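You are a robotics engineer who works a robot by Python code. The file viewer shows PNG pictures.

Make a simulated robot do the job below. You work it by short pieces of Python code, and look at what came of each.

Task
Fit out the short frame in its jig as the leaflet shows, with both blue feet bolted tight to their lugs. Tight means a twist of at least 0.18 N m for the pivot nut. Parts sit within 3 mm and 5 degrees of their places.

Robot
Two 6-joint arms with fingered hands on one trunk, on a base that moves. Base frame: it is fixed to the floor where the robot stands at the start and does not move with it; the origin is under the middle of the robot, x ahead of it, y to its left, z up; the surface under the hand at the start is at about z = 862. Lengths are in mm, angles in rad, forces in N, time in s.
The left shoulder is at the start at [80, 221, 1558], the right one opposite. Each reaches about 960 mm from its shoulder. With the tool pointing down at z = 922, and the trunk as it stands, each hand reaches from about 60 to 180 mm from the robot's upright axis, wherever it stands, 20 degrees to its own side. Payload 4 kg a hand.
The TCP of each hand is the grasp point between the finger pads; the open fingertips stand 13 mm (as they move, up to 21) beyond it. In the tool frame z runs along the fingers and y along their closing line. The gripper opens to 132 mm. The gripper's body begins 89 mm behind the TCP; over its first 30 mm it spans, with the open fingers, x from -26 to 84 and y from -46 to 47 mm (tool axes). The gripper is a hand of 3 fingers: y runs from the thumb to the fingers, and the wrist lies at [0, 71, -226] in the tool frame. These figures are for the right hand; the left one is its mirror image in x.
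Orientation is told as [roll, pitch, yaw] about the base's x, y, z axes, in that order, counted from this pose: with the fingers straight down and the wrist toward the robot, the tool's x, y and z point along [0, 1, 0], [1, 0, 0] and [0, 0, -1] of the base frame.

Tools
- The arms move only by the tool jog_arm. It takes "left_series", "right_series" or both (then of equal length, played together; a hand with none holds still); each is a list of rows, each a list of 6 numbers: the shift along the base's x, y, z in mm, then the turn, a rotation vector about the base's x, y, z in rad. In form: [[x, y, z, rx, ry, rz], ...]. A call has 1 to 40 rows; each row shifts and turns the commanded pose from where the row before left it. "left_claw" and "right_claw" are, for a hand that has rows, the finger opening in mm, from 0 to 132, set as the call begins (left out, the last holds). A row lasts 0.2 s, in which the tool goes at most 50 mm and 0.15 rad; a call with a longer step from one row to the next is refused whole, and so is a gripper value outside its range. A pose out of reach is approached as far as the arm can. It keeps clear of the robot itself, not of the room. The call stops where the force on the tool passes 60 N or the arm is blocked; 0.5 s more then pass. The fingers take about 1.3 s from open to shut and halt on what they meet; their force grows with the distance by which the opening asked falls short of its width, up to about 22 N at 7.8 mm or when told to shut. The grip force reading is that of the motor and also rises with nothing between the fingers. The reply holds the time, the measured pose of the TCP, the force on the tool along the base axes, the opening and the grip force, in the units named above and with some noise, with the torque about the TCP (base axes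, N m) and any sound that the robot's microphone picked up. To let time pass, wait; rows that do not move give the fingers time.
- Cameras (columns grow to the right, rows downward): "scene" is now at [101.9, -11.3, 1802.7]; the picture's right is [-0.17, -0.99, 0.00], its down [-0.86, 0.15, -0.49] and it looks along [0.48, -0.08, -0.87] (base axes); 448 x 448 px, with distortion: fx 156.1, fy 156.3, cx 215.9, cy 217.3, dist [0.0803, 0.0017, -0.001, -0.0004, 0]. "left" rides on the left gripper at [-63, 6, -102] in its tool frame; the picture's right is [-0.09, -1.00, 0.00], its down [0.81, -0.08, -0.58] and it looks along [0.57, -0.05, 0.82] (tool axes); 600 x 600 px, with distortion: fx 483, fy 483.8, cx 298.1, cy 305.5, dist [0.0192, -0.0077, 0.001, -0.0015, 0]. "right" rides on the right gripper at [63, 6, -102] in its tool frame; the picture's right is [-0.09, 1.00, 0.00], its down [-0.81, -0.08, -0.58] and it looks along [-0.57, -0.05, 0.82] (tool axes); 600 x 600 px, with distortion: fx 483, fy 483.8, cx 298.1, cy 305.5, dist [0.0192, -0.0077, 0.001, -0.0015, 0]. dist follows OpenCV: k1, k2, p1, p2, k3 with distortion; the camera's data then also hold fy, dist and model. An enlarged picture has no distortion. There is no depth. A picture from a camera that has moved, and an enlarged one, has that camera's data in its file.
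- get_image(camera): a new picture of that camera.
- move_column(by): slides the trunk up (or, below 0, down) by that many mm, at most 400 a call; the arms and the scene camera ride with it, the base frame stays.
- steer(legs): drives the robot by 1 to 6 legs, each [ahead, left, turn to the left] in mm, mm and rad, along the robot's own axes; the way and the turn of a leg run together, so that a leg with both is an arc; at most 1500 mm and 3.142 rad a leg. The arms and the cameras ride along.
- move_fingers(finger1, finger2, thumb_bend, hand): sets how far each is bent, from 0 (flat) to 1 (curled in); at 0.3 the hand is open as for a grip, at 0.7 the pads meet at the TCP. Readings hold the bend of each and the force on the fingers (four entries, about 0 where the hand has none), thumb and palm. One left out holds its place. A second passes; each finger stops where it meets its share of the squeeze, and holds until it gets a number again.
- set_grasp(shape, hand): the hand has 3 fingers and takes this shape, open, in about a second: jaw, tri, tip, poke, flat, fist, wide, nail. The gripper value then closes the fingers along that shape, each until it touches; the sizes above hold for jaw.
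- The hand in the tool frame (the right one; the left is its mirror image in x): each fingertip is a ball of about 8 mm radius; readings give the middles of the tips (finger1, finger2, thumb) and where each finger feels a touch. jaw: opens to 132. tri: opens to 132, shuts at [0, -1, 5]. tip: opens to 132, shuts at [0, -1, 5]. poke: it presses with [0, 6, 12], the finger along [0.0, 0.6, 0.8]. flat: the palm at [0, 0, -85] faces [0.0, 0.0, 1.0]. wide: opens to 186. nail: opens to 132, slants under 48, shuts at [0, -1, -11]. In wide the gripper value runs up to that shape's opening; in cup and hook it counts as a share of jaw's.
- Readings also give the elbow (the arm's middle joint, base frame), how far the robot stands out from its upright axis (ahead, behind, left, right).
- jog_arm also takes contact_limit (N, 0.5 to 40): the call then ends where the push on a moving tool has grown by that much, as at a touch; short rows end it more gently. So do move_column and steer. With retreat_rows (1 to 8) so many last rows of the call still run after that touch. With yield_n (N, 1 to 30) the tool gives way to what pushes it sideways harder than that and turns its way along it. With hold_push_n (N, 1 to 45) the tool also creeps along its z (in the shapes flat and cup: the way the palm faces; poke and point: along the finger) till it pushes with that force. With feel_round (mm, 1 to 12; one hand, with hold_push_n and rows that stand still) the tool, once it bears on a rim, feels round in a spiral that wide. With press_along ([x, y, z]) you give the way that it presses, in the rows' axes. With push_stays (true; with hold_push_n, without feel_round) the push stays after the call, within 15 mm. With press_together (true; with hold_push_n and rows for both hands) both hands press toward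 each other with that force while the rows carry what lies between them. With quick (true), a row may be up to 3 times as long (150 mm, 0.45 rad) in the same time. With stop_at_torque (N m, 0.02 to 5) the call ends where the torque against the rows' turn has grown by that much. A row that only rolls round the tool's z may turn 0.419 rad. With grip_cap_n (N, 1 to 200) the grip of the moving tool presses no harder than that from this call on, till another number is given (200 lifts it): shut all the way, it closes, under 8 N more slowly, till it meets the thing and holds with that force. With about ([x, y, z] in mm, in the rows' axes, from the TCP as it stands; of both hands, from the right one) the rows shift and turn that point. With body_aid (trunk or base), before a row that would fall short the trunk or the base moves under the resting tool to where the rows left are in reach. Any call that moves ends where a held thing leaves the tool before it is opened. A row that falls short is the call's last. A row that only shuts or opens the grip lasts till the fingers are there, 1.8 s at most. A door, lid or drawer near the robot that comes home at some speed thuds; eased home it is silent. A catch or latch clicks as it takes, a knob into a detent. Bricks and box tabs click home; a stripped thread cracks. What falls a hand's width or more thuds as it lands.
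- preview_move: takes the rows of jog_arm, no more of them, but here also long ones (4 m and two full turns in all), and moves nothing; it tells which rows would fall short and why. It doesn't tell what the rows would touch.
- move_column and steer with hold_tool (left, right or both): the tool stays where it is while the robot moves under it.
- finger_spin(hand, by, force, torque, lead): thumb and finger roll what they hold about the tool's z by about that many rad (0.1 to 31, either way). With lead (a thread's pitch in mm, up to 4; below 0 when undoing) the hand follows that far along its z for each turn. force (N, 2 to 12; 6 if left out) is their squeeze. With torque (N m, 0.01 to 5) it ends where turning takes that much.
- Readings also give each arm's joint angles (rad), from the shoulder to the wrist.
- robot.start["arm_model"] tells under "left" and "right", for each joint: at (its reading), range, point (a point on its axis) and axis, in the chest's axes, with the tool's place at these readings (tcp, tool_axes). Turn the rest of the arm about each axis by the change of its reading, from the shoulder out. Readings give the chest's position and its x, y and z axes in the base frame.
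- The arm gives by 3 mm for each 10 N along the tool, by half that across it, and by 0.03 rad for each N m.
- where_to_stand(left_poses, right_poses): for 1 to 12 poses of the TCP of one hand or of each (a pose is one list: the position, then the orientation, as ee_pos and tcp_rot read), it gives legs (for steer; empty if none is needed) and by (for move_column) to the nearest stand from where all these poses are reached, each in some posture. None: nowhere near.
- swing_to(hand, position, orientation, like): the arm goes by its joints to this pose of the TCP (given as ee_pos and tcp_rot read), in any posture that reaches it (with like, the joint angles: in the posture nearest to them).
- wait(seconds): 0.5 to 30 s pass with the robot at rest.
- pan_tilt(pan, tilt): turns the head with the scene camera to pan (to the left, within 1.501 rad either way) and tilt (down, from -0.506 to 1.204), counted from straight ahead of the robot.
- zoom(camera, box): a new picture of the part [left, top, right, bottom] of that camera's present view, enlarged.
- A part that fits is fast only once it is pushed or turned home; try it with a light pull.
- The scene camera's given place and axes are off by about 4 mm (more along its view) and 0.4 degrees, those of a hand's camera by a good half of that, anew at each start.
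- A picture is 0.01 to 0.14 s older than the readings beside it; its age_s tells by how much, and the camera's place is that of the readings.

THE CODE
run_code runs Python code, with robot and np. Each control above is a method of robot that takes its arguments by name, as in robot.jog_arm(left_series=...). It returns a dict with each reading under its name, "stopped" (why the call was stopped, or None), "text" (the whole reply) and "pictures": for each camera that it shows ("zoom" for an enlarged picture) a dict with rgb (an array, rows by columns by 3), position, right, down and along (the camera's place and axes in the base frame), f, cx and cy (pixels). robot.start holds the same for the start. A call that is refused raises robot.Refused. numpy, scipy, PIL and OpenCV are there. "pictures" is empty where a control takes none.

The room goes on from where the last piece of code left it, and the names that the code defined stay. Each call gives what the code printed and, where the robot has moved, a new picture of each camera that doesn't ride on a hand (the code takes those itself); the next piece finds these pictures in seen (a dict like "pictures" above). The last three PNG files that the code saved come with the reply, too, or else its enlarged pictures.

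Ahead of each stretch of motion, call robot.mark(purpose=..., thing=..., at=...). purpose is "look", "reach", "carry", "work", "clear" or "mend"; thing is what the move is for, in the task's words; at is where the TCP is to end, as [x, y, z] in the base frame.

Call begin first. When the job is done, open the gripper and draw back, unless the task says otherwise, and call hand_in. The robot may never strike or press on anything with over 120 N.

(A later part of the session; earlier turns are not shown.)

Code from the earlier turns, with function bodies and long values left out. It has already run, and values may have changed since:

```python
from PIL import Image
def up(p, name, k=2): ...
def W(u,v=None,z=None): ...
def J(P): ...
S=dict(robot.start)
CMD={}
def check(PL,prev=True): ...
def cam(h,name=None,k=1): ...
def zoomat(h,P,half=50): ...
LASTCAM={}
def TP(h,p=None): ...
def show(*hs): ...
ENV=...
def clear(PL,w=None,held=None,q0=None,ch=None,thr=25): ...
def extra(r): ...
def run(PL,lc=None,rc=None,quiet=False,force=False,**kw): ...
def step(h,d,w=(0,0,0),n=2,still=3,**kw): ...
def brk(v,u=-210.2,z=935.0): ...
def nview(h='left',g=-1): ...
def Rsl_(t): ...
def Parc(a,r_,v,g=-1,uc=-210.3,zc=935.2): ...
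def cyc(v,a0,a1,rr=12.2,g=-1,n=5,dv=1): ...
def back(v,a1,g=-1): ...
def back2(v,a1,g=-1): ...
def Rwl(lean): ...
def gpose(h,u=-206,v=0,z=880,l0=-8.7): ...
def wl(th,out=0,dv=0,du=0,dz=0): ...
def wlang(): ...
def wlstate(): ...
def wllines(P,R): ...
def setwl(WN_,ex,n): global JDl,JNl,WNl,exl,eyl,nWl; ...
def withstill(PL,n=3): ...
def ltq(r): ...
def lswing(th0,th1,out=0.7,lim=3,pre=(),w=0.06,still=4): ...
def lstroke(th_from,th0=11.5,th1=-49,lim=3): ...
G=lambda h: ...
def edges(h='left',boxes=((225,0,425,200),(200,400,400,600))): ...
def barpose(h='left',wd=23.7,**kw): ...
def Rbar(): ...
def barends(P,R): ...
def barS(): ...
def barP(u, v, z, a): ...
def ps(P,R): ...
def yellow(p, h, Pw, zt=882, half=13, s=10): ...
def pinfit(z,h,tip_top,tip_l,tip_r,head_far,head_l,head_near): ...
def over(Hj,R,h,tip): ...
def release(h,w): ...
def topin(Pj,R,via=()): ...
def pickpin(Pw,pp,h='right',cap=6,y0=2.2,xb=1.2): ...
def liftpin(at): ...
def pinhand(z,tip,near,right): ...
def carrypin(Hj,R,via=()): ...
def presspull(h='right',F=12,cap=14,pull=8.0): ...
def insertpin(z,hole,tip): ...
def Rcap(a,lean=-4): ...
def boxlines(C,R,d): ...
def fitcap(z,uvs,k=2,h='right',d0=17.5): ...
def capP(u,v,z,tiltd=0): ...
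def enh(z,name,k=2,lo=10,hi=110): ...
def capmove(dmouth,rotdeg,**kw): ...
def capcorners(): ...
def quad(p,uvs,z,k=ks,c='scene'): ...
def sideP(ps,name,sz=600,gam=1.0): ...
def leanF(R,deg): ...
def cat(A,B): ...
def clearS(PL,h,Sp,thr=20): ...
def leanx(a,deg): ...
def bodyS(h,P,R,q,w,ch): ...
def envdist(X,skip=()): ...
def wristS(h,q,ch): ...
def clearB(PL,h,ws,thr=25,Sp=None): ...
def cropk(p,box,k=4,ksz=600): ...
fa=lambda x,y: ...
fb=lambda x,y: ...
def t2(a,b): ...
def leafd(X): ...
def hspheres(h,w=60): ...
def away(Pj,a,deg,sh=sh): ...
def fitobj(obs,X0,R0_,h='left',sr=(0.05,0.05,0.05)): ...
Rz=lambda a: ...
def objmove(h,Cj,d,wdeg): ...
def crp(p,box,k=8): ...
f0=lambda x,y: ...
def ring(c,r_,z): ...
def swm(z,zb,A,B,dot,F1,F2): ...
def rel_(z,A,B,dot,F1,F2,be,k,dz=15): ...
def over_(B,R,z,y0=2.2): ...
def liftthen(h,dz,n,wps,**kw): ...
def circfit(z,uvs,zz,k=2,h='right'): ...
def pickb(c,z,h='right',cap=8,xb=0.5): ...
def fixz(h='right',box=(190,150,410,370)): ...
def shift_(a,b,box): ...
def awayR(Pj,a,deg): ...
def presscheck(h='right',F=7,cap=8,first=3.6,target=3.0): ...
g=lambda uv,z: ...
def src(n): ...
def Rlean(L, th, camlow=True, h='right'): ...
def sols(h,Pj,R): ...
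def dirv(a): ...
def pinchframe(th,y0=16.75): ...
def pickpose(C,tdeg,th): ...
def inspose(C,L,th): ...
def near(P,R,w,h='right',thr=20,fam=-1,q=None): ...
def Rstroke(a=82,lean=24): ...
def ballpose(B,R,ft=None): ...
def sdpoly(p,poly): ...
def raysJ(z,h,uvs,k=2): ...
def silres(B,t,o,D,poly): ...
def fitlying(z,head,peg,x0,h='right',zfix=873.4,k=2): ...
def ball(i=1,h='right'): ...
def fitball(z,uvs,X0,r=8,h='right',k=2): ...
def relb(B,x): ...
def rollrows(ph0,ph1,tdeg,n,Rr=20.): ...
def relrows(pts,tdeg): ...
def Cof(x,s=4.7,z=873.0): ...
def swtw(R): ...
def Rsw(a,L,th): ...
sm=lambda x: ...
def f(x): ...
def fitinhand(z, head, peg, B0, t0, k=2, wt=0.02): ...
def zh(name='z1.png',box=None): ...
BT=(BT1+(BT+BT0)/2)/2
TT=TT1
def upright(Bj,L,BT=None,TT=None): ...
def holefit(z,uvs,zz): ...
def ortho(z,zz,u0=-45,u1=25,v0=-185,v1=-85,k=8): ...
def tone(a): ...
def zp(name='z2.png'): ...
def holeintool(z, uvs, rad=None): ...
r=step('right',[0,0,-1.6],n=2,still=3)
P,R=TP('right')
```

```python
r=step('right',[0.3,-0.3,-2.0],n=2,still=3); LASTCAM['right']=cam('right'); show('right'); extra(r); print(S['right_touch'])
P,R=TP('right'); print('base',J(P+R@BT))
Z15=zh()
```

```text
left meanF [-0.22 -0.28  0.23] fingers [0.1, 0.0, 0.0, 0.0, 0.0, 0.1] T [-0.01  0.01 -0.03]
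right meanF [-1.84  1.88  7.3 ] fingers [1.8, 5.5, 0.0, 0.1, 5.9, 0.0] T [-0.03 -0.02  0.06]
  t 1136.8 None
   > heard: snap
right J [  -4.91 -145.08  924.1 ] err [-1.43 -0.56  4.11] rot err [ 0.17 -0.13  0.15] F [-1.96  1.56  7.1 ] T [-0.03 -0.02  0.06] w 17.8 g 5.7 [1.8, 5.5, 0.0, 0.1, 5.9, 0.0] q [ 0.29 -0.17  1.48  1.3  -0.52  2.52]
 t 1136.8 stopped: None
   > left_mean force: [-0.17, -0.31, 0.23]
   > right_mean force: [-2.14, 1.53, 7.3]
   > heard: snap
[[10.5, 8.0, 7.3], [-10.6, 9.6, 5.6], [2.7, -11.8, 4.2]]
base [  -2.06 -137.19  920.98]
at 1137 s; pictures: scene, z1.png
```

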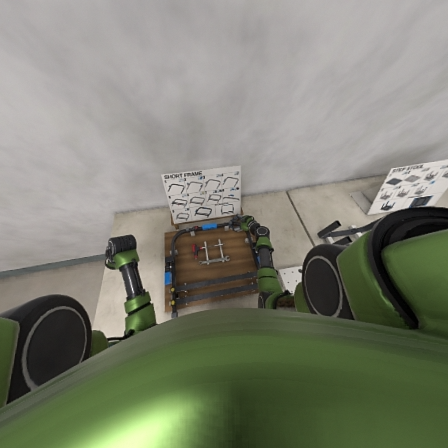

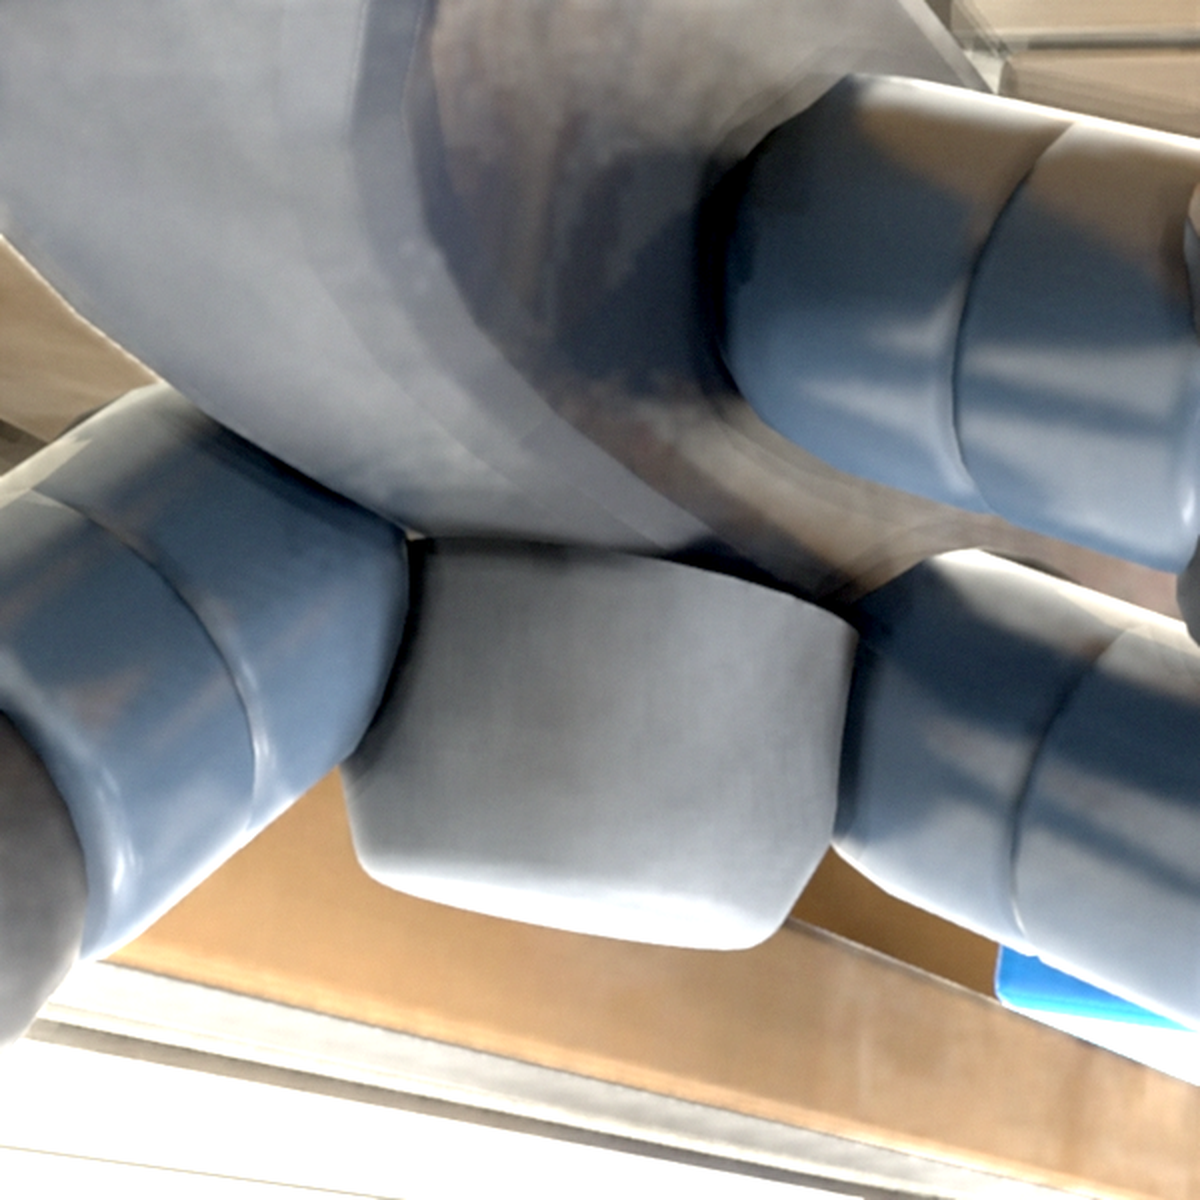

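```python
r=step('right',[-0.8,0.2,6.0],n=3,still=3); LASTCAM['right']=cam('right'); show('right'); extra(r); print(S['right_touch'])
P,R=TP('right'); print('base',J(P+R@BT))
Z16=zh()
```

```text
left meanF [ 0.03  0.21 -0.03] fingers [0.1, 0.0, 0.0, 0.0, 0.0, 0.0] T [-0.01 -0.03  0.  ]
right meanF [-0.04  1.16 -3.05] fingers [1.0, 3.6, 0.1, 0.0, 3.5, 0.0] T [-0.02  0.04 -0.01]
  t 1138.2 None
right J [  -4.36 -144.63  925.78] err [-0.08 -0.31 -0.2 ] rot err [-0.02  0.04  0.03] F [-0.45  1.5  -3.4 ] T [-0.02  0.04 -0.01] w 16.4 g 5.4 [1.0, 3.6, 0.1, 0.0, 3.5, 0.0] q [ 0.29 -0.18  1.5   1.28 -0.52  2.54]
 t 1138.2 stopped: None
   > left_mean force: [-0.01, 0.21, -0.03]
   > right_mean force: [-0.24, 1.14, -3.05]
[[10.6, 7.0, 6.9], [-9.9, 9.5, 7.1], [-0.5, -9.7, 3.8]]
base [  -1.5  -136.75  922.63]
at 1138 s; pictures: scene, z1.png
```

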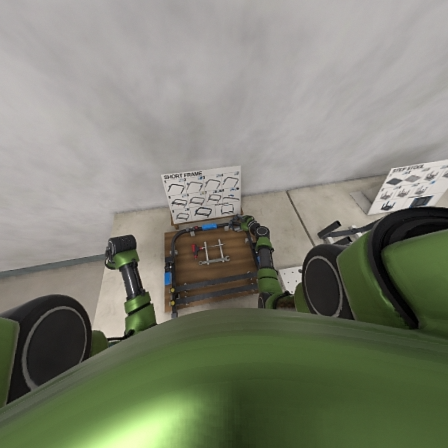

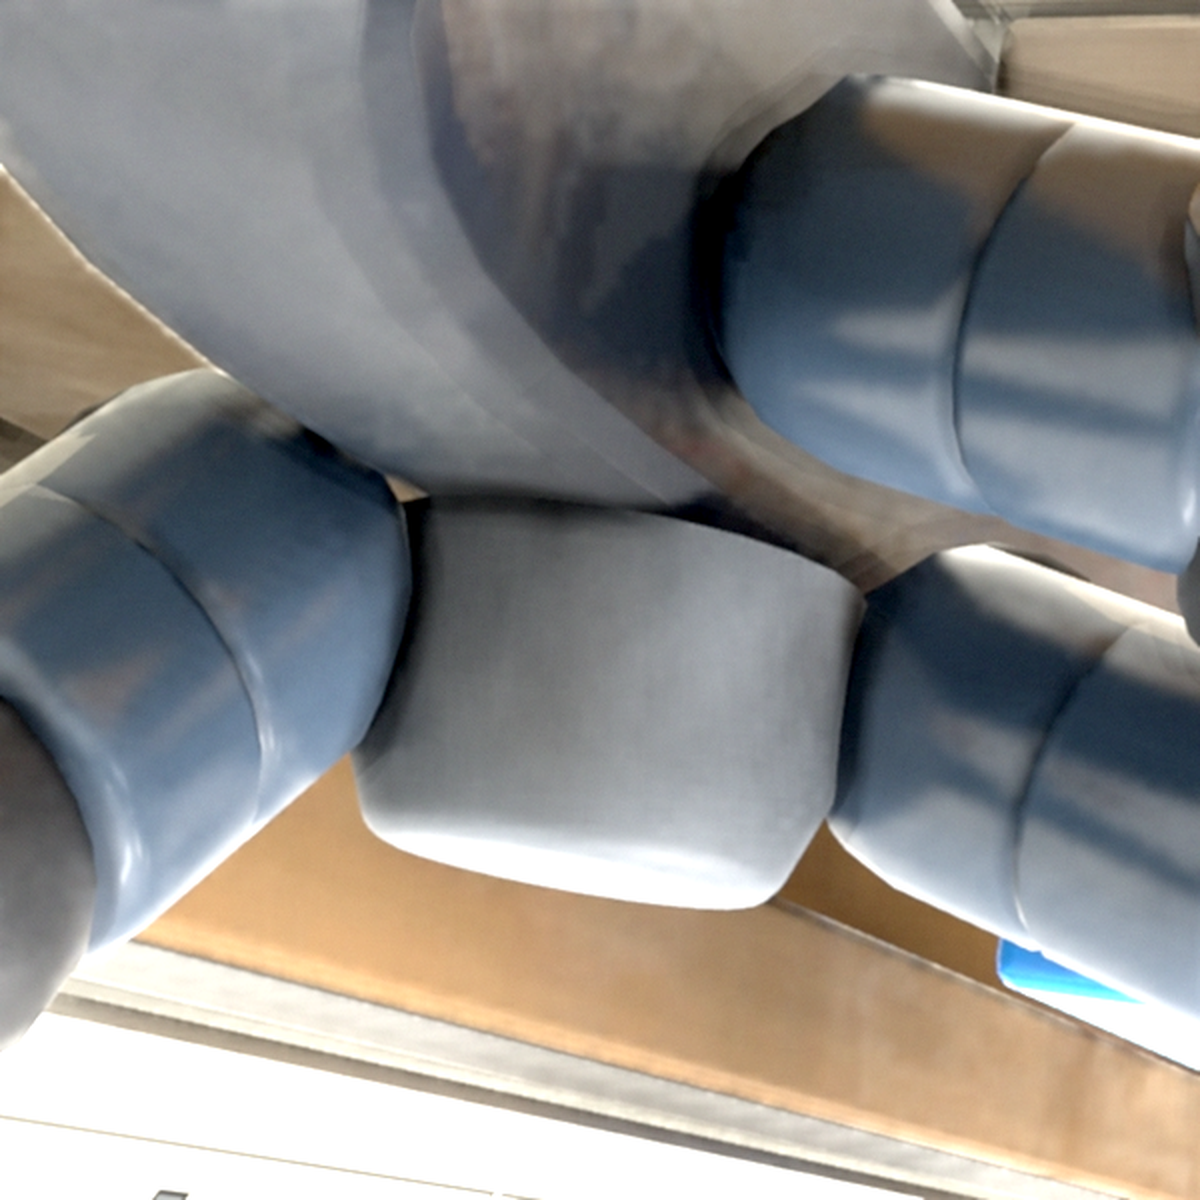

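```python
ENV['bumpR']=[(-12,10),(-147,-125),(920,935.5)]
robot.mark(purpose='clear',thing='second bumper',at=list(W(-95,-335,1020)))
r=release('right',26); show('right'); print(S['right_touch'])
Pc,Rc=CMD['right']; a0,L0,t0=swtw(Rc)
PL=liftthen('right',30,3,[(W(-45,-220,995),Rsw(a0+3,L0-3,t0-6)),(W(-95,-335,1020),Rsw(a0+5,L0-8,t0-14))],v=34,w=0.1)
check(PL); clearB(PL,'right',26,thr=25); clear(PL,thr=0)
```

```text
right J [  -3.32 -143.86  928.46] err [0.24 0.38 0.73] rot err [0.03 0.09 0.04] F [-0.15 -0.28  0.  ] T [ 0.04 -0.01  0.02] w 26.1 g 0.0 [0.1, 0.1, 0.1, 0.1, 0.0, 0.0] q [ 0.29 -0.18  1.5   1.27 -0.52  2.55]
 t 1139.4 stopped: None
[[10.6, 7.0, 6.9], [-9.9, 9.5, 7.1], [-0.5, -9.7, 3.8]]
right 12 rows; end q [ 0.88 -0.19  1.88  1.   -1.15  2.49] min margin 0.29@2 max err 0.000 dq 0.09
every row is in reach
right fingertips at the last pose, as now bent (base frame): [[831.0, -475.0, 1003.0], [828.0, -454.0, 1014.0], [870.0, -469.0, 1022.0]]
right near: {'legR': (13, 0), 'bow': (3, 0), 'cornR': (13, 0), 'shelf': (11, 0), 'leaflet': (10, 0), 'blkR': (13, 0), 'bumpR': (-1, 0)}
right near: {'bumpR': (-1, 0)}
arm-arm min 275 at row 9 of 12
at 1139 s; pictures: scene
```

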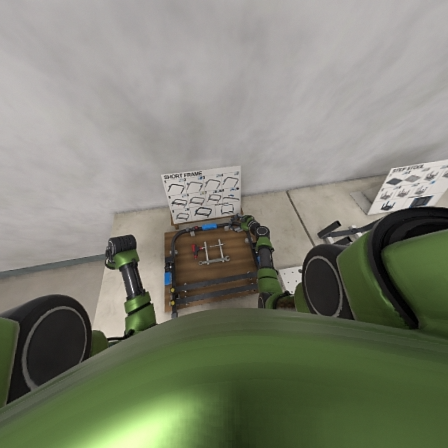

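```python
r=run(PL,quiet=True); show('right'); extra(r)
ps=cam('scene','sc.png',2)
F0=zoomat('scene',W(-200,0,900),56); enh(F0,'a.png',2,5,190)
F1=zoomat('scene',W(0,0,925),36); enh(F1,'b.png',2,5,170)
```

```text
right J [ -96.19 -334.55 1020.37] err [-0.42  0.02  0.15] rot err [ 0.04  0.09 -0.08] F [-0.41  0.58  0.5 ] T [ 0.01 -0.01 -0.04] w 26.0 g 0.1 [0.0, 0.1, 0.0, 0.1, 0.0, 0.1] q [ 0.88 -0.2   1.89  0.99 -1.16  2.5 ]
 t 1142.3 stopped: None
at 1142 s; pictures: scene, sc.png, a.png, b.png
```

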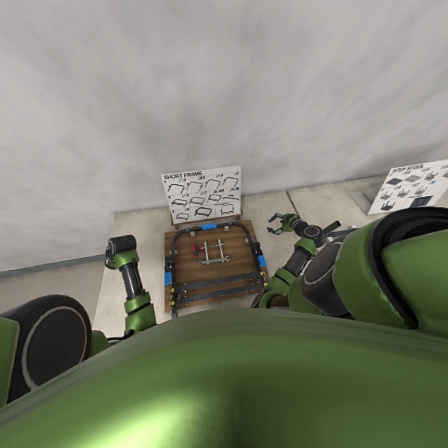

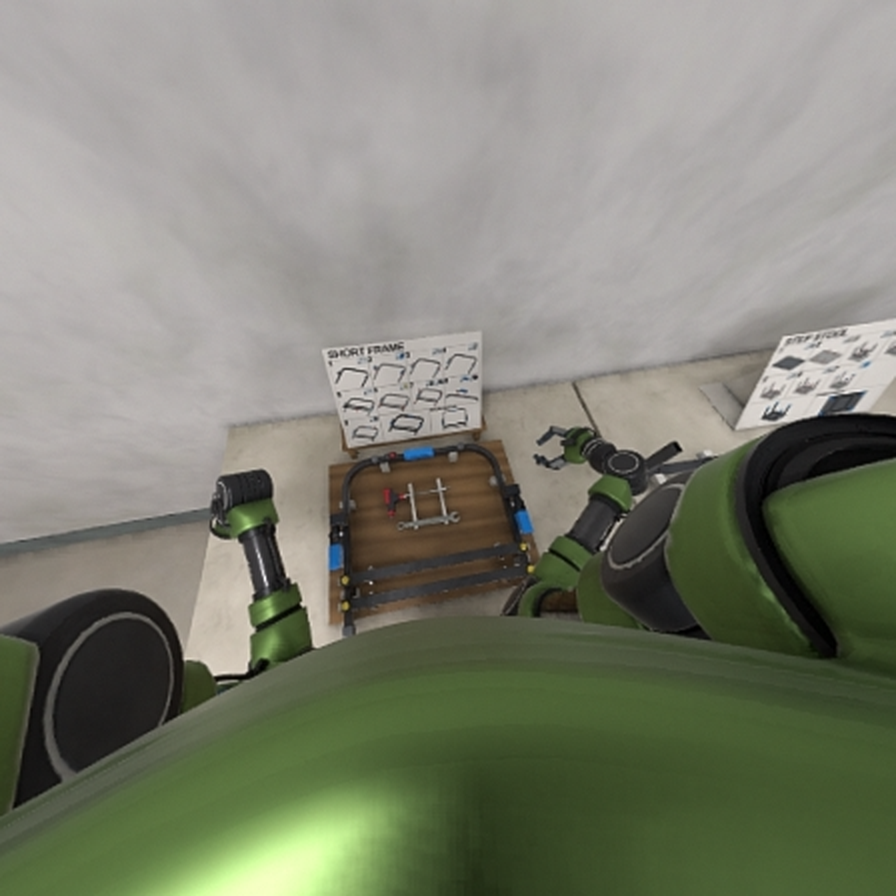

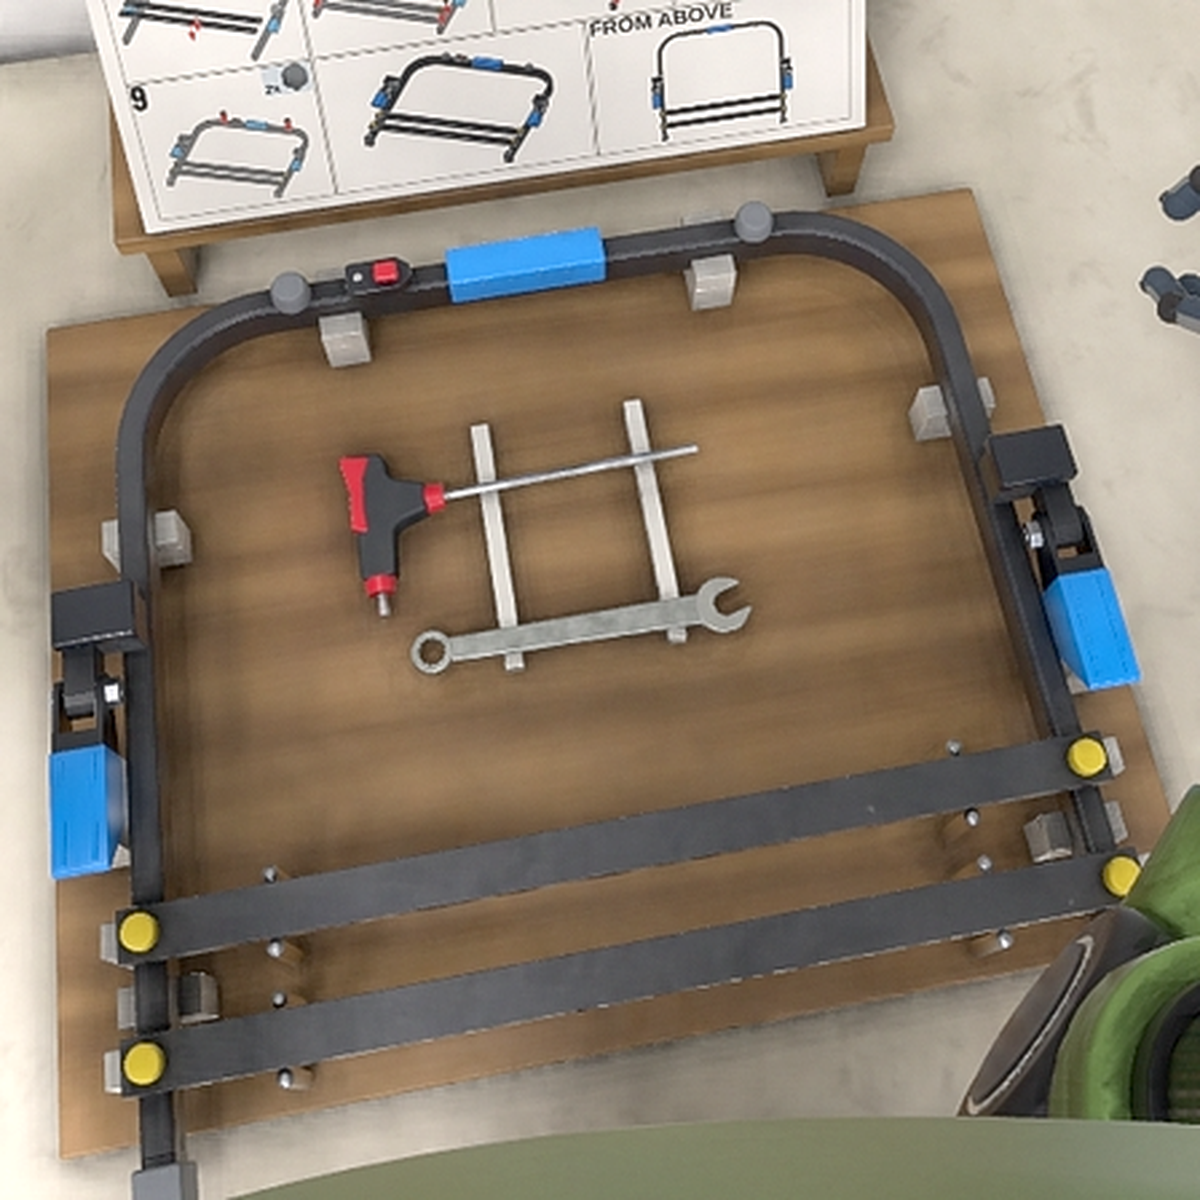

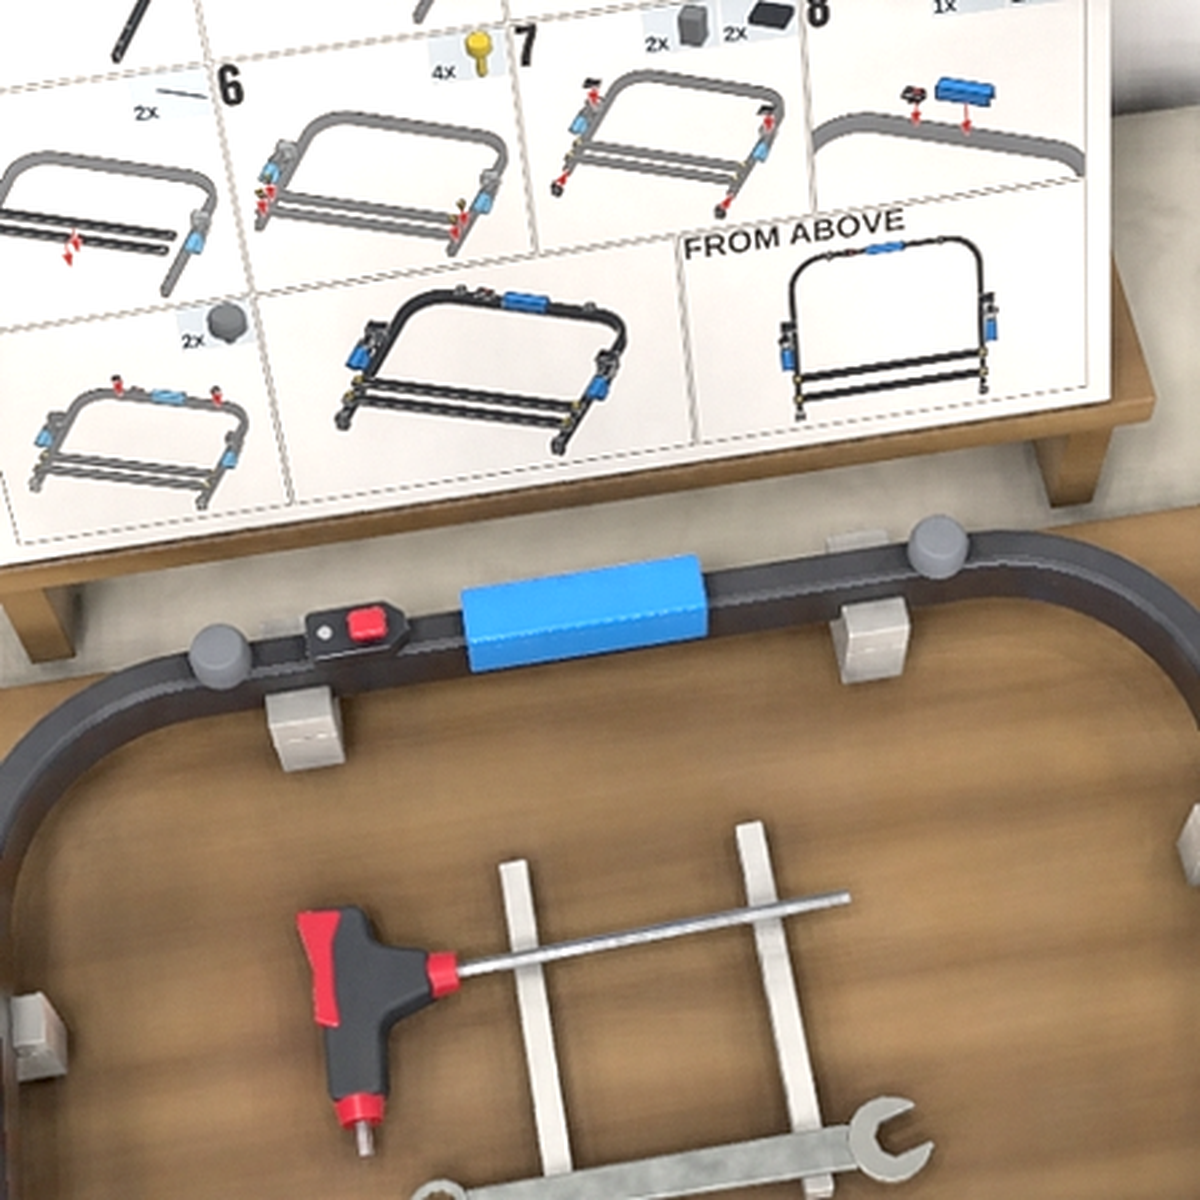

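```python
z=robot.zoom(camera='scene',box=[159,152,245,238])['pictures']['zoom']; 
Ia=[]
for (u,v) in ((-225,250),(-225,-250)):
    zz=zoomat('scene',W(u,v,935),16); Ia.append(enh(zz,'t.png',1,5,170))
zt=zoomat('scene',W(0,85,930),12); It=enh(zt,'t.png',1,5,170)
zl=zoomat('scene',W(-400,230,930),16); Il=enh(zl,'t.png',1,5,170)
I=Image.new('RGB',(1200,1200)); I.paste(Ia[0],(0,0)); I.paste(Ia[1],(600,0)); I.paste(It,(0,600)); I.paste(Il,(600,600)); I.save('b.png')
z1=robot.zoom(camera='scene',box=[160,163,204,207])['pictures']['zoom']; z2=robot.zoom(camera='scene',box=[199,162,243,206])['pictures']['zoom']
up(z1,'c.png',2); up(z2,'d.png',2)
print(S['left_width'],S['right_width'],J(TP('left')[0]),J(TP('right')[0]))
```

```text
26.2 26.0 [-131.35  440.31 1001.18] [ -96.19 -334.55 1020.37]
at 1142 s; pictures: b.png, c.png, d.png
```

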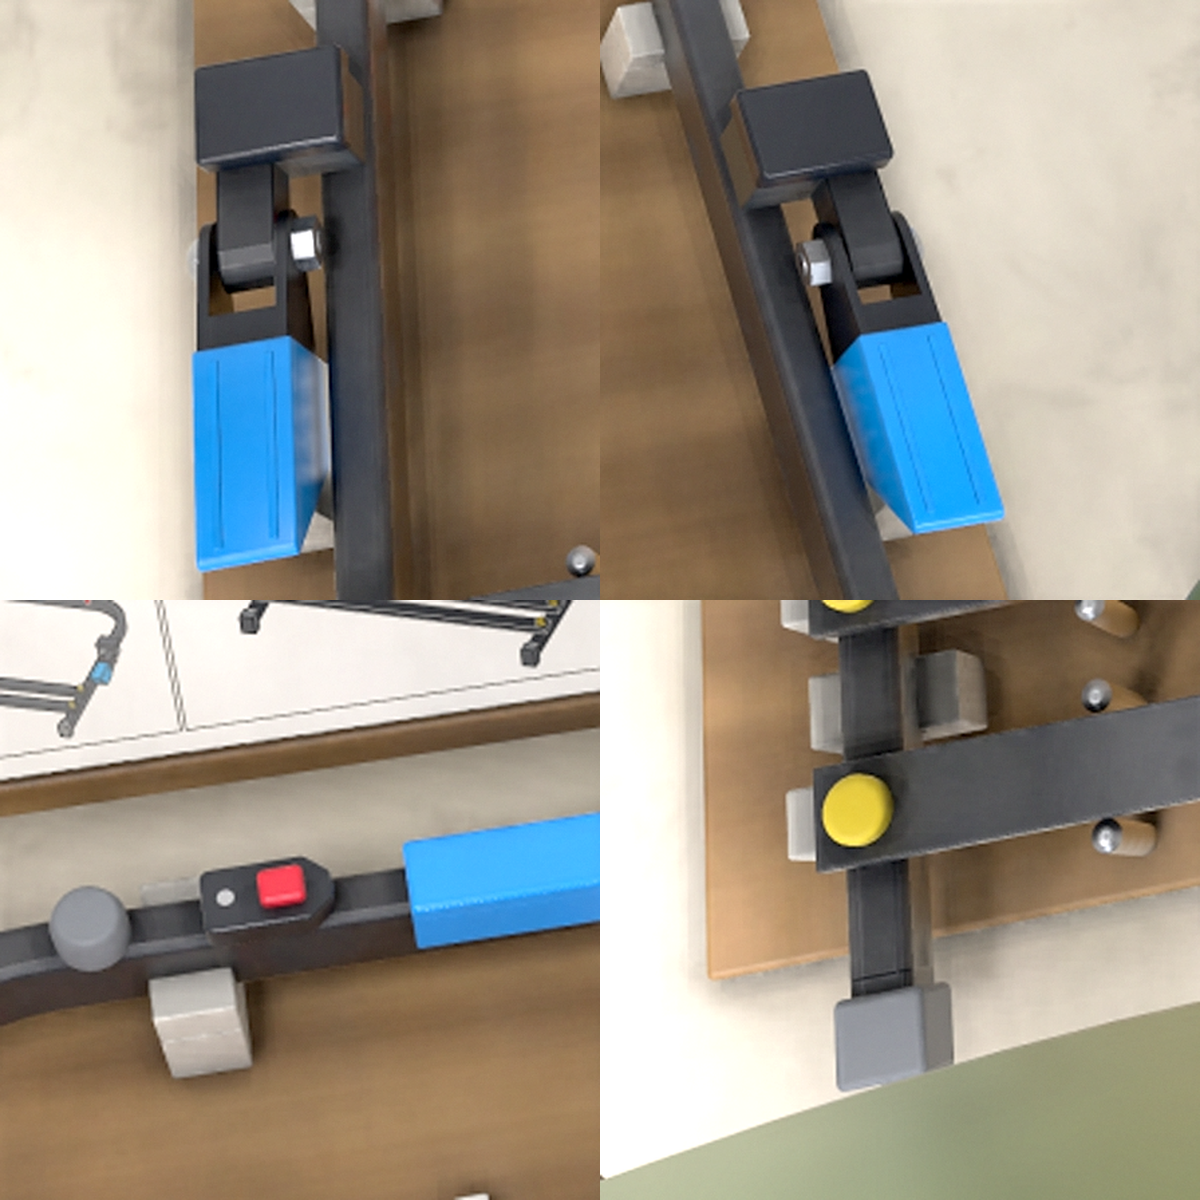

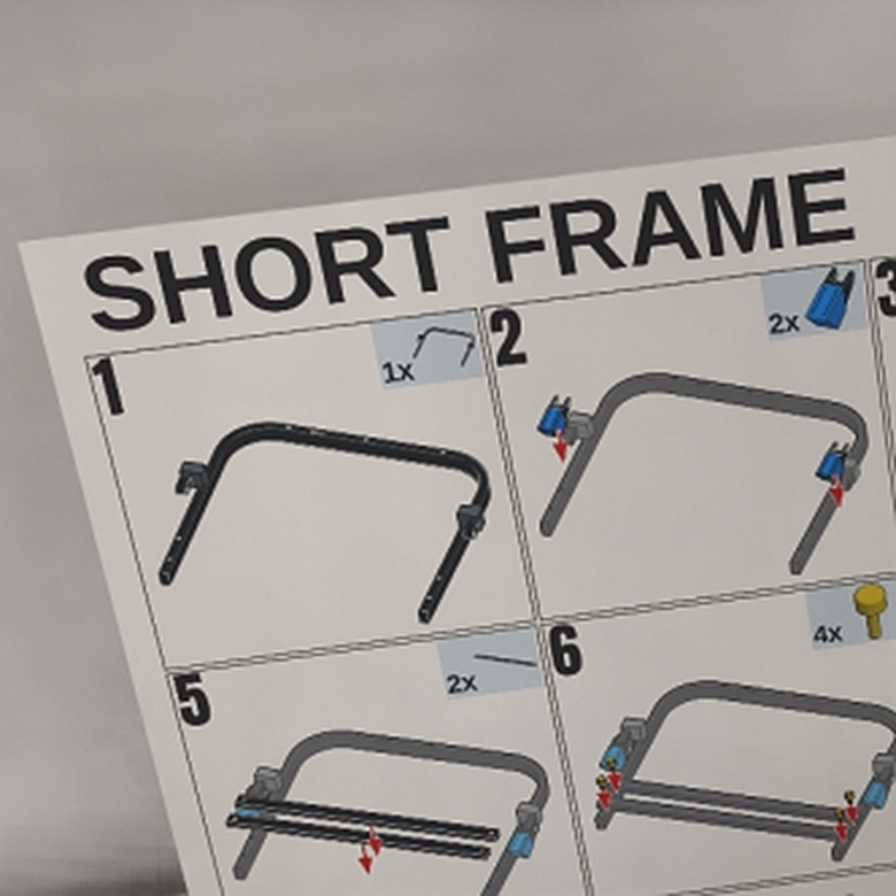

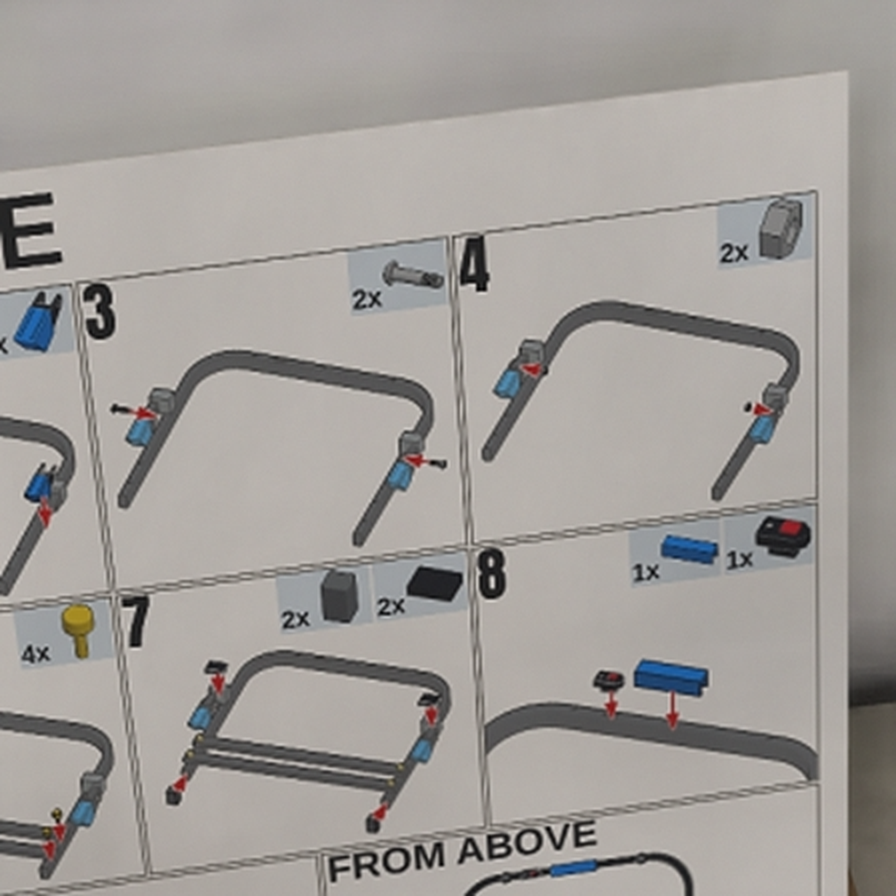

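Request:
hand_in()

```text
Handed in.
```

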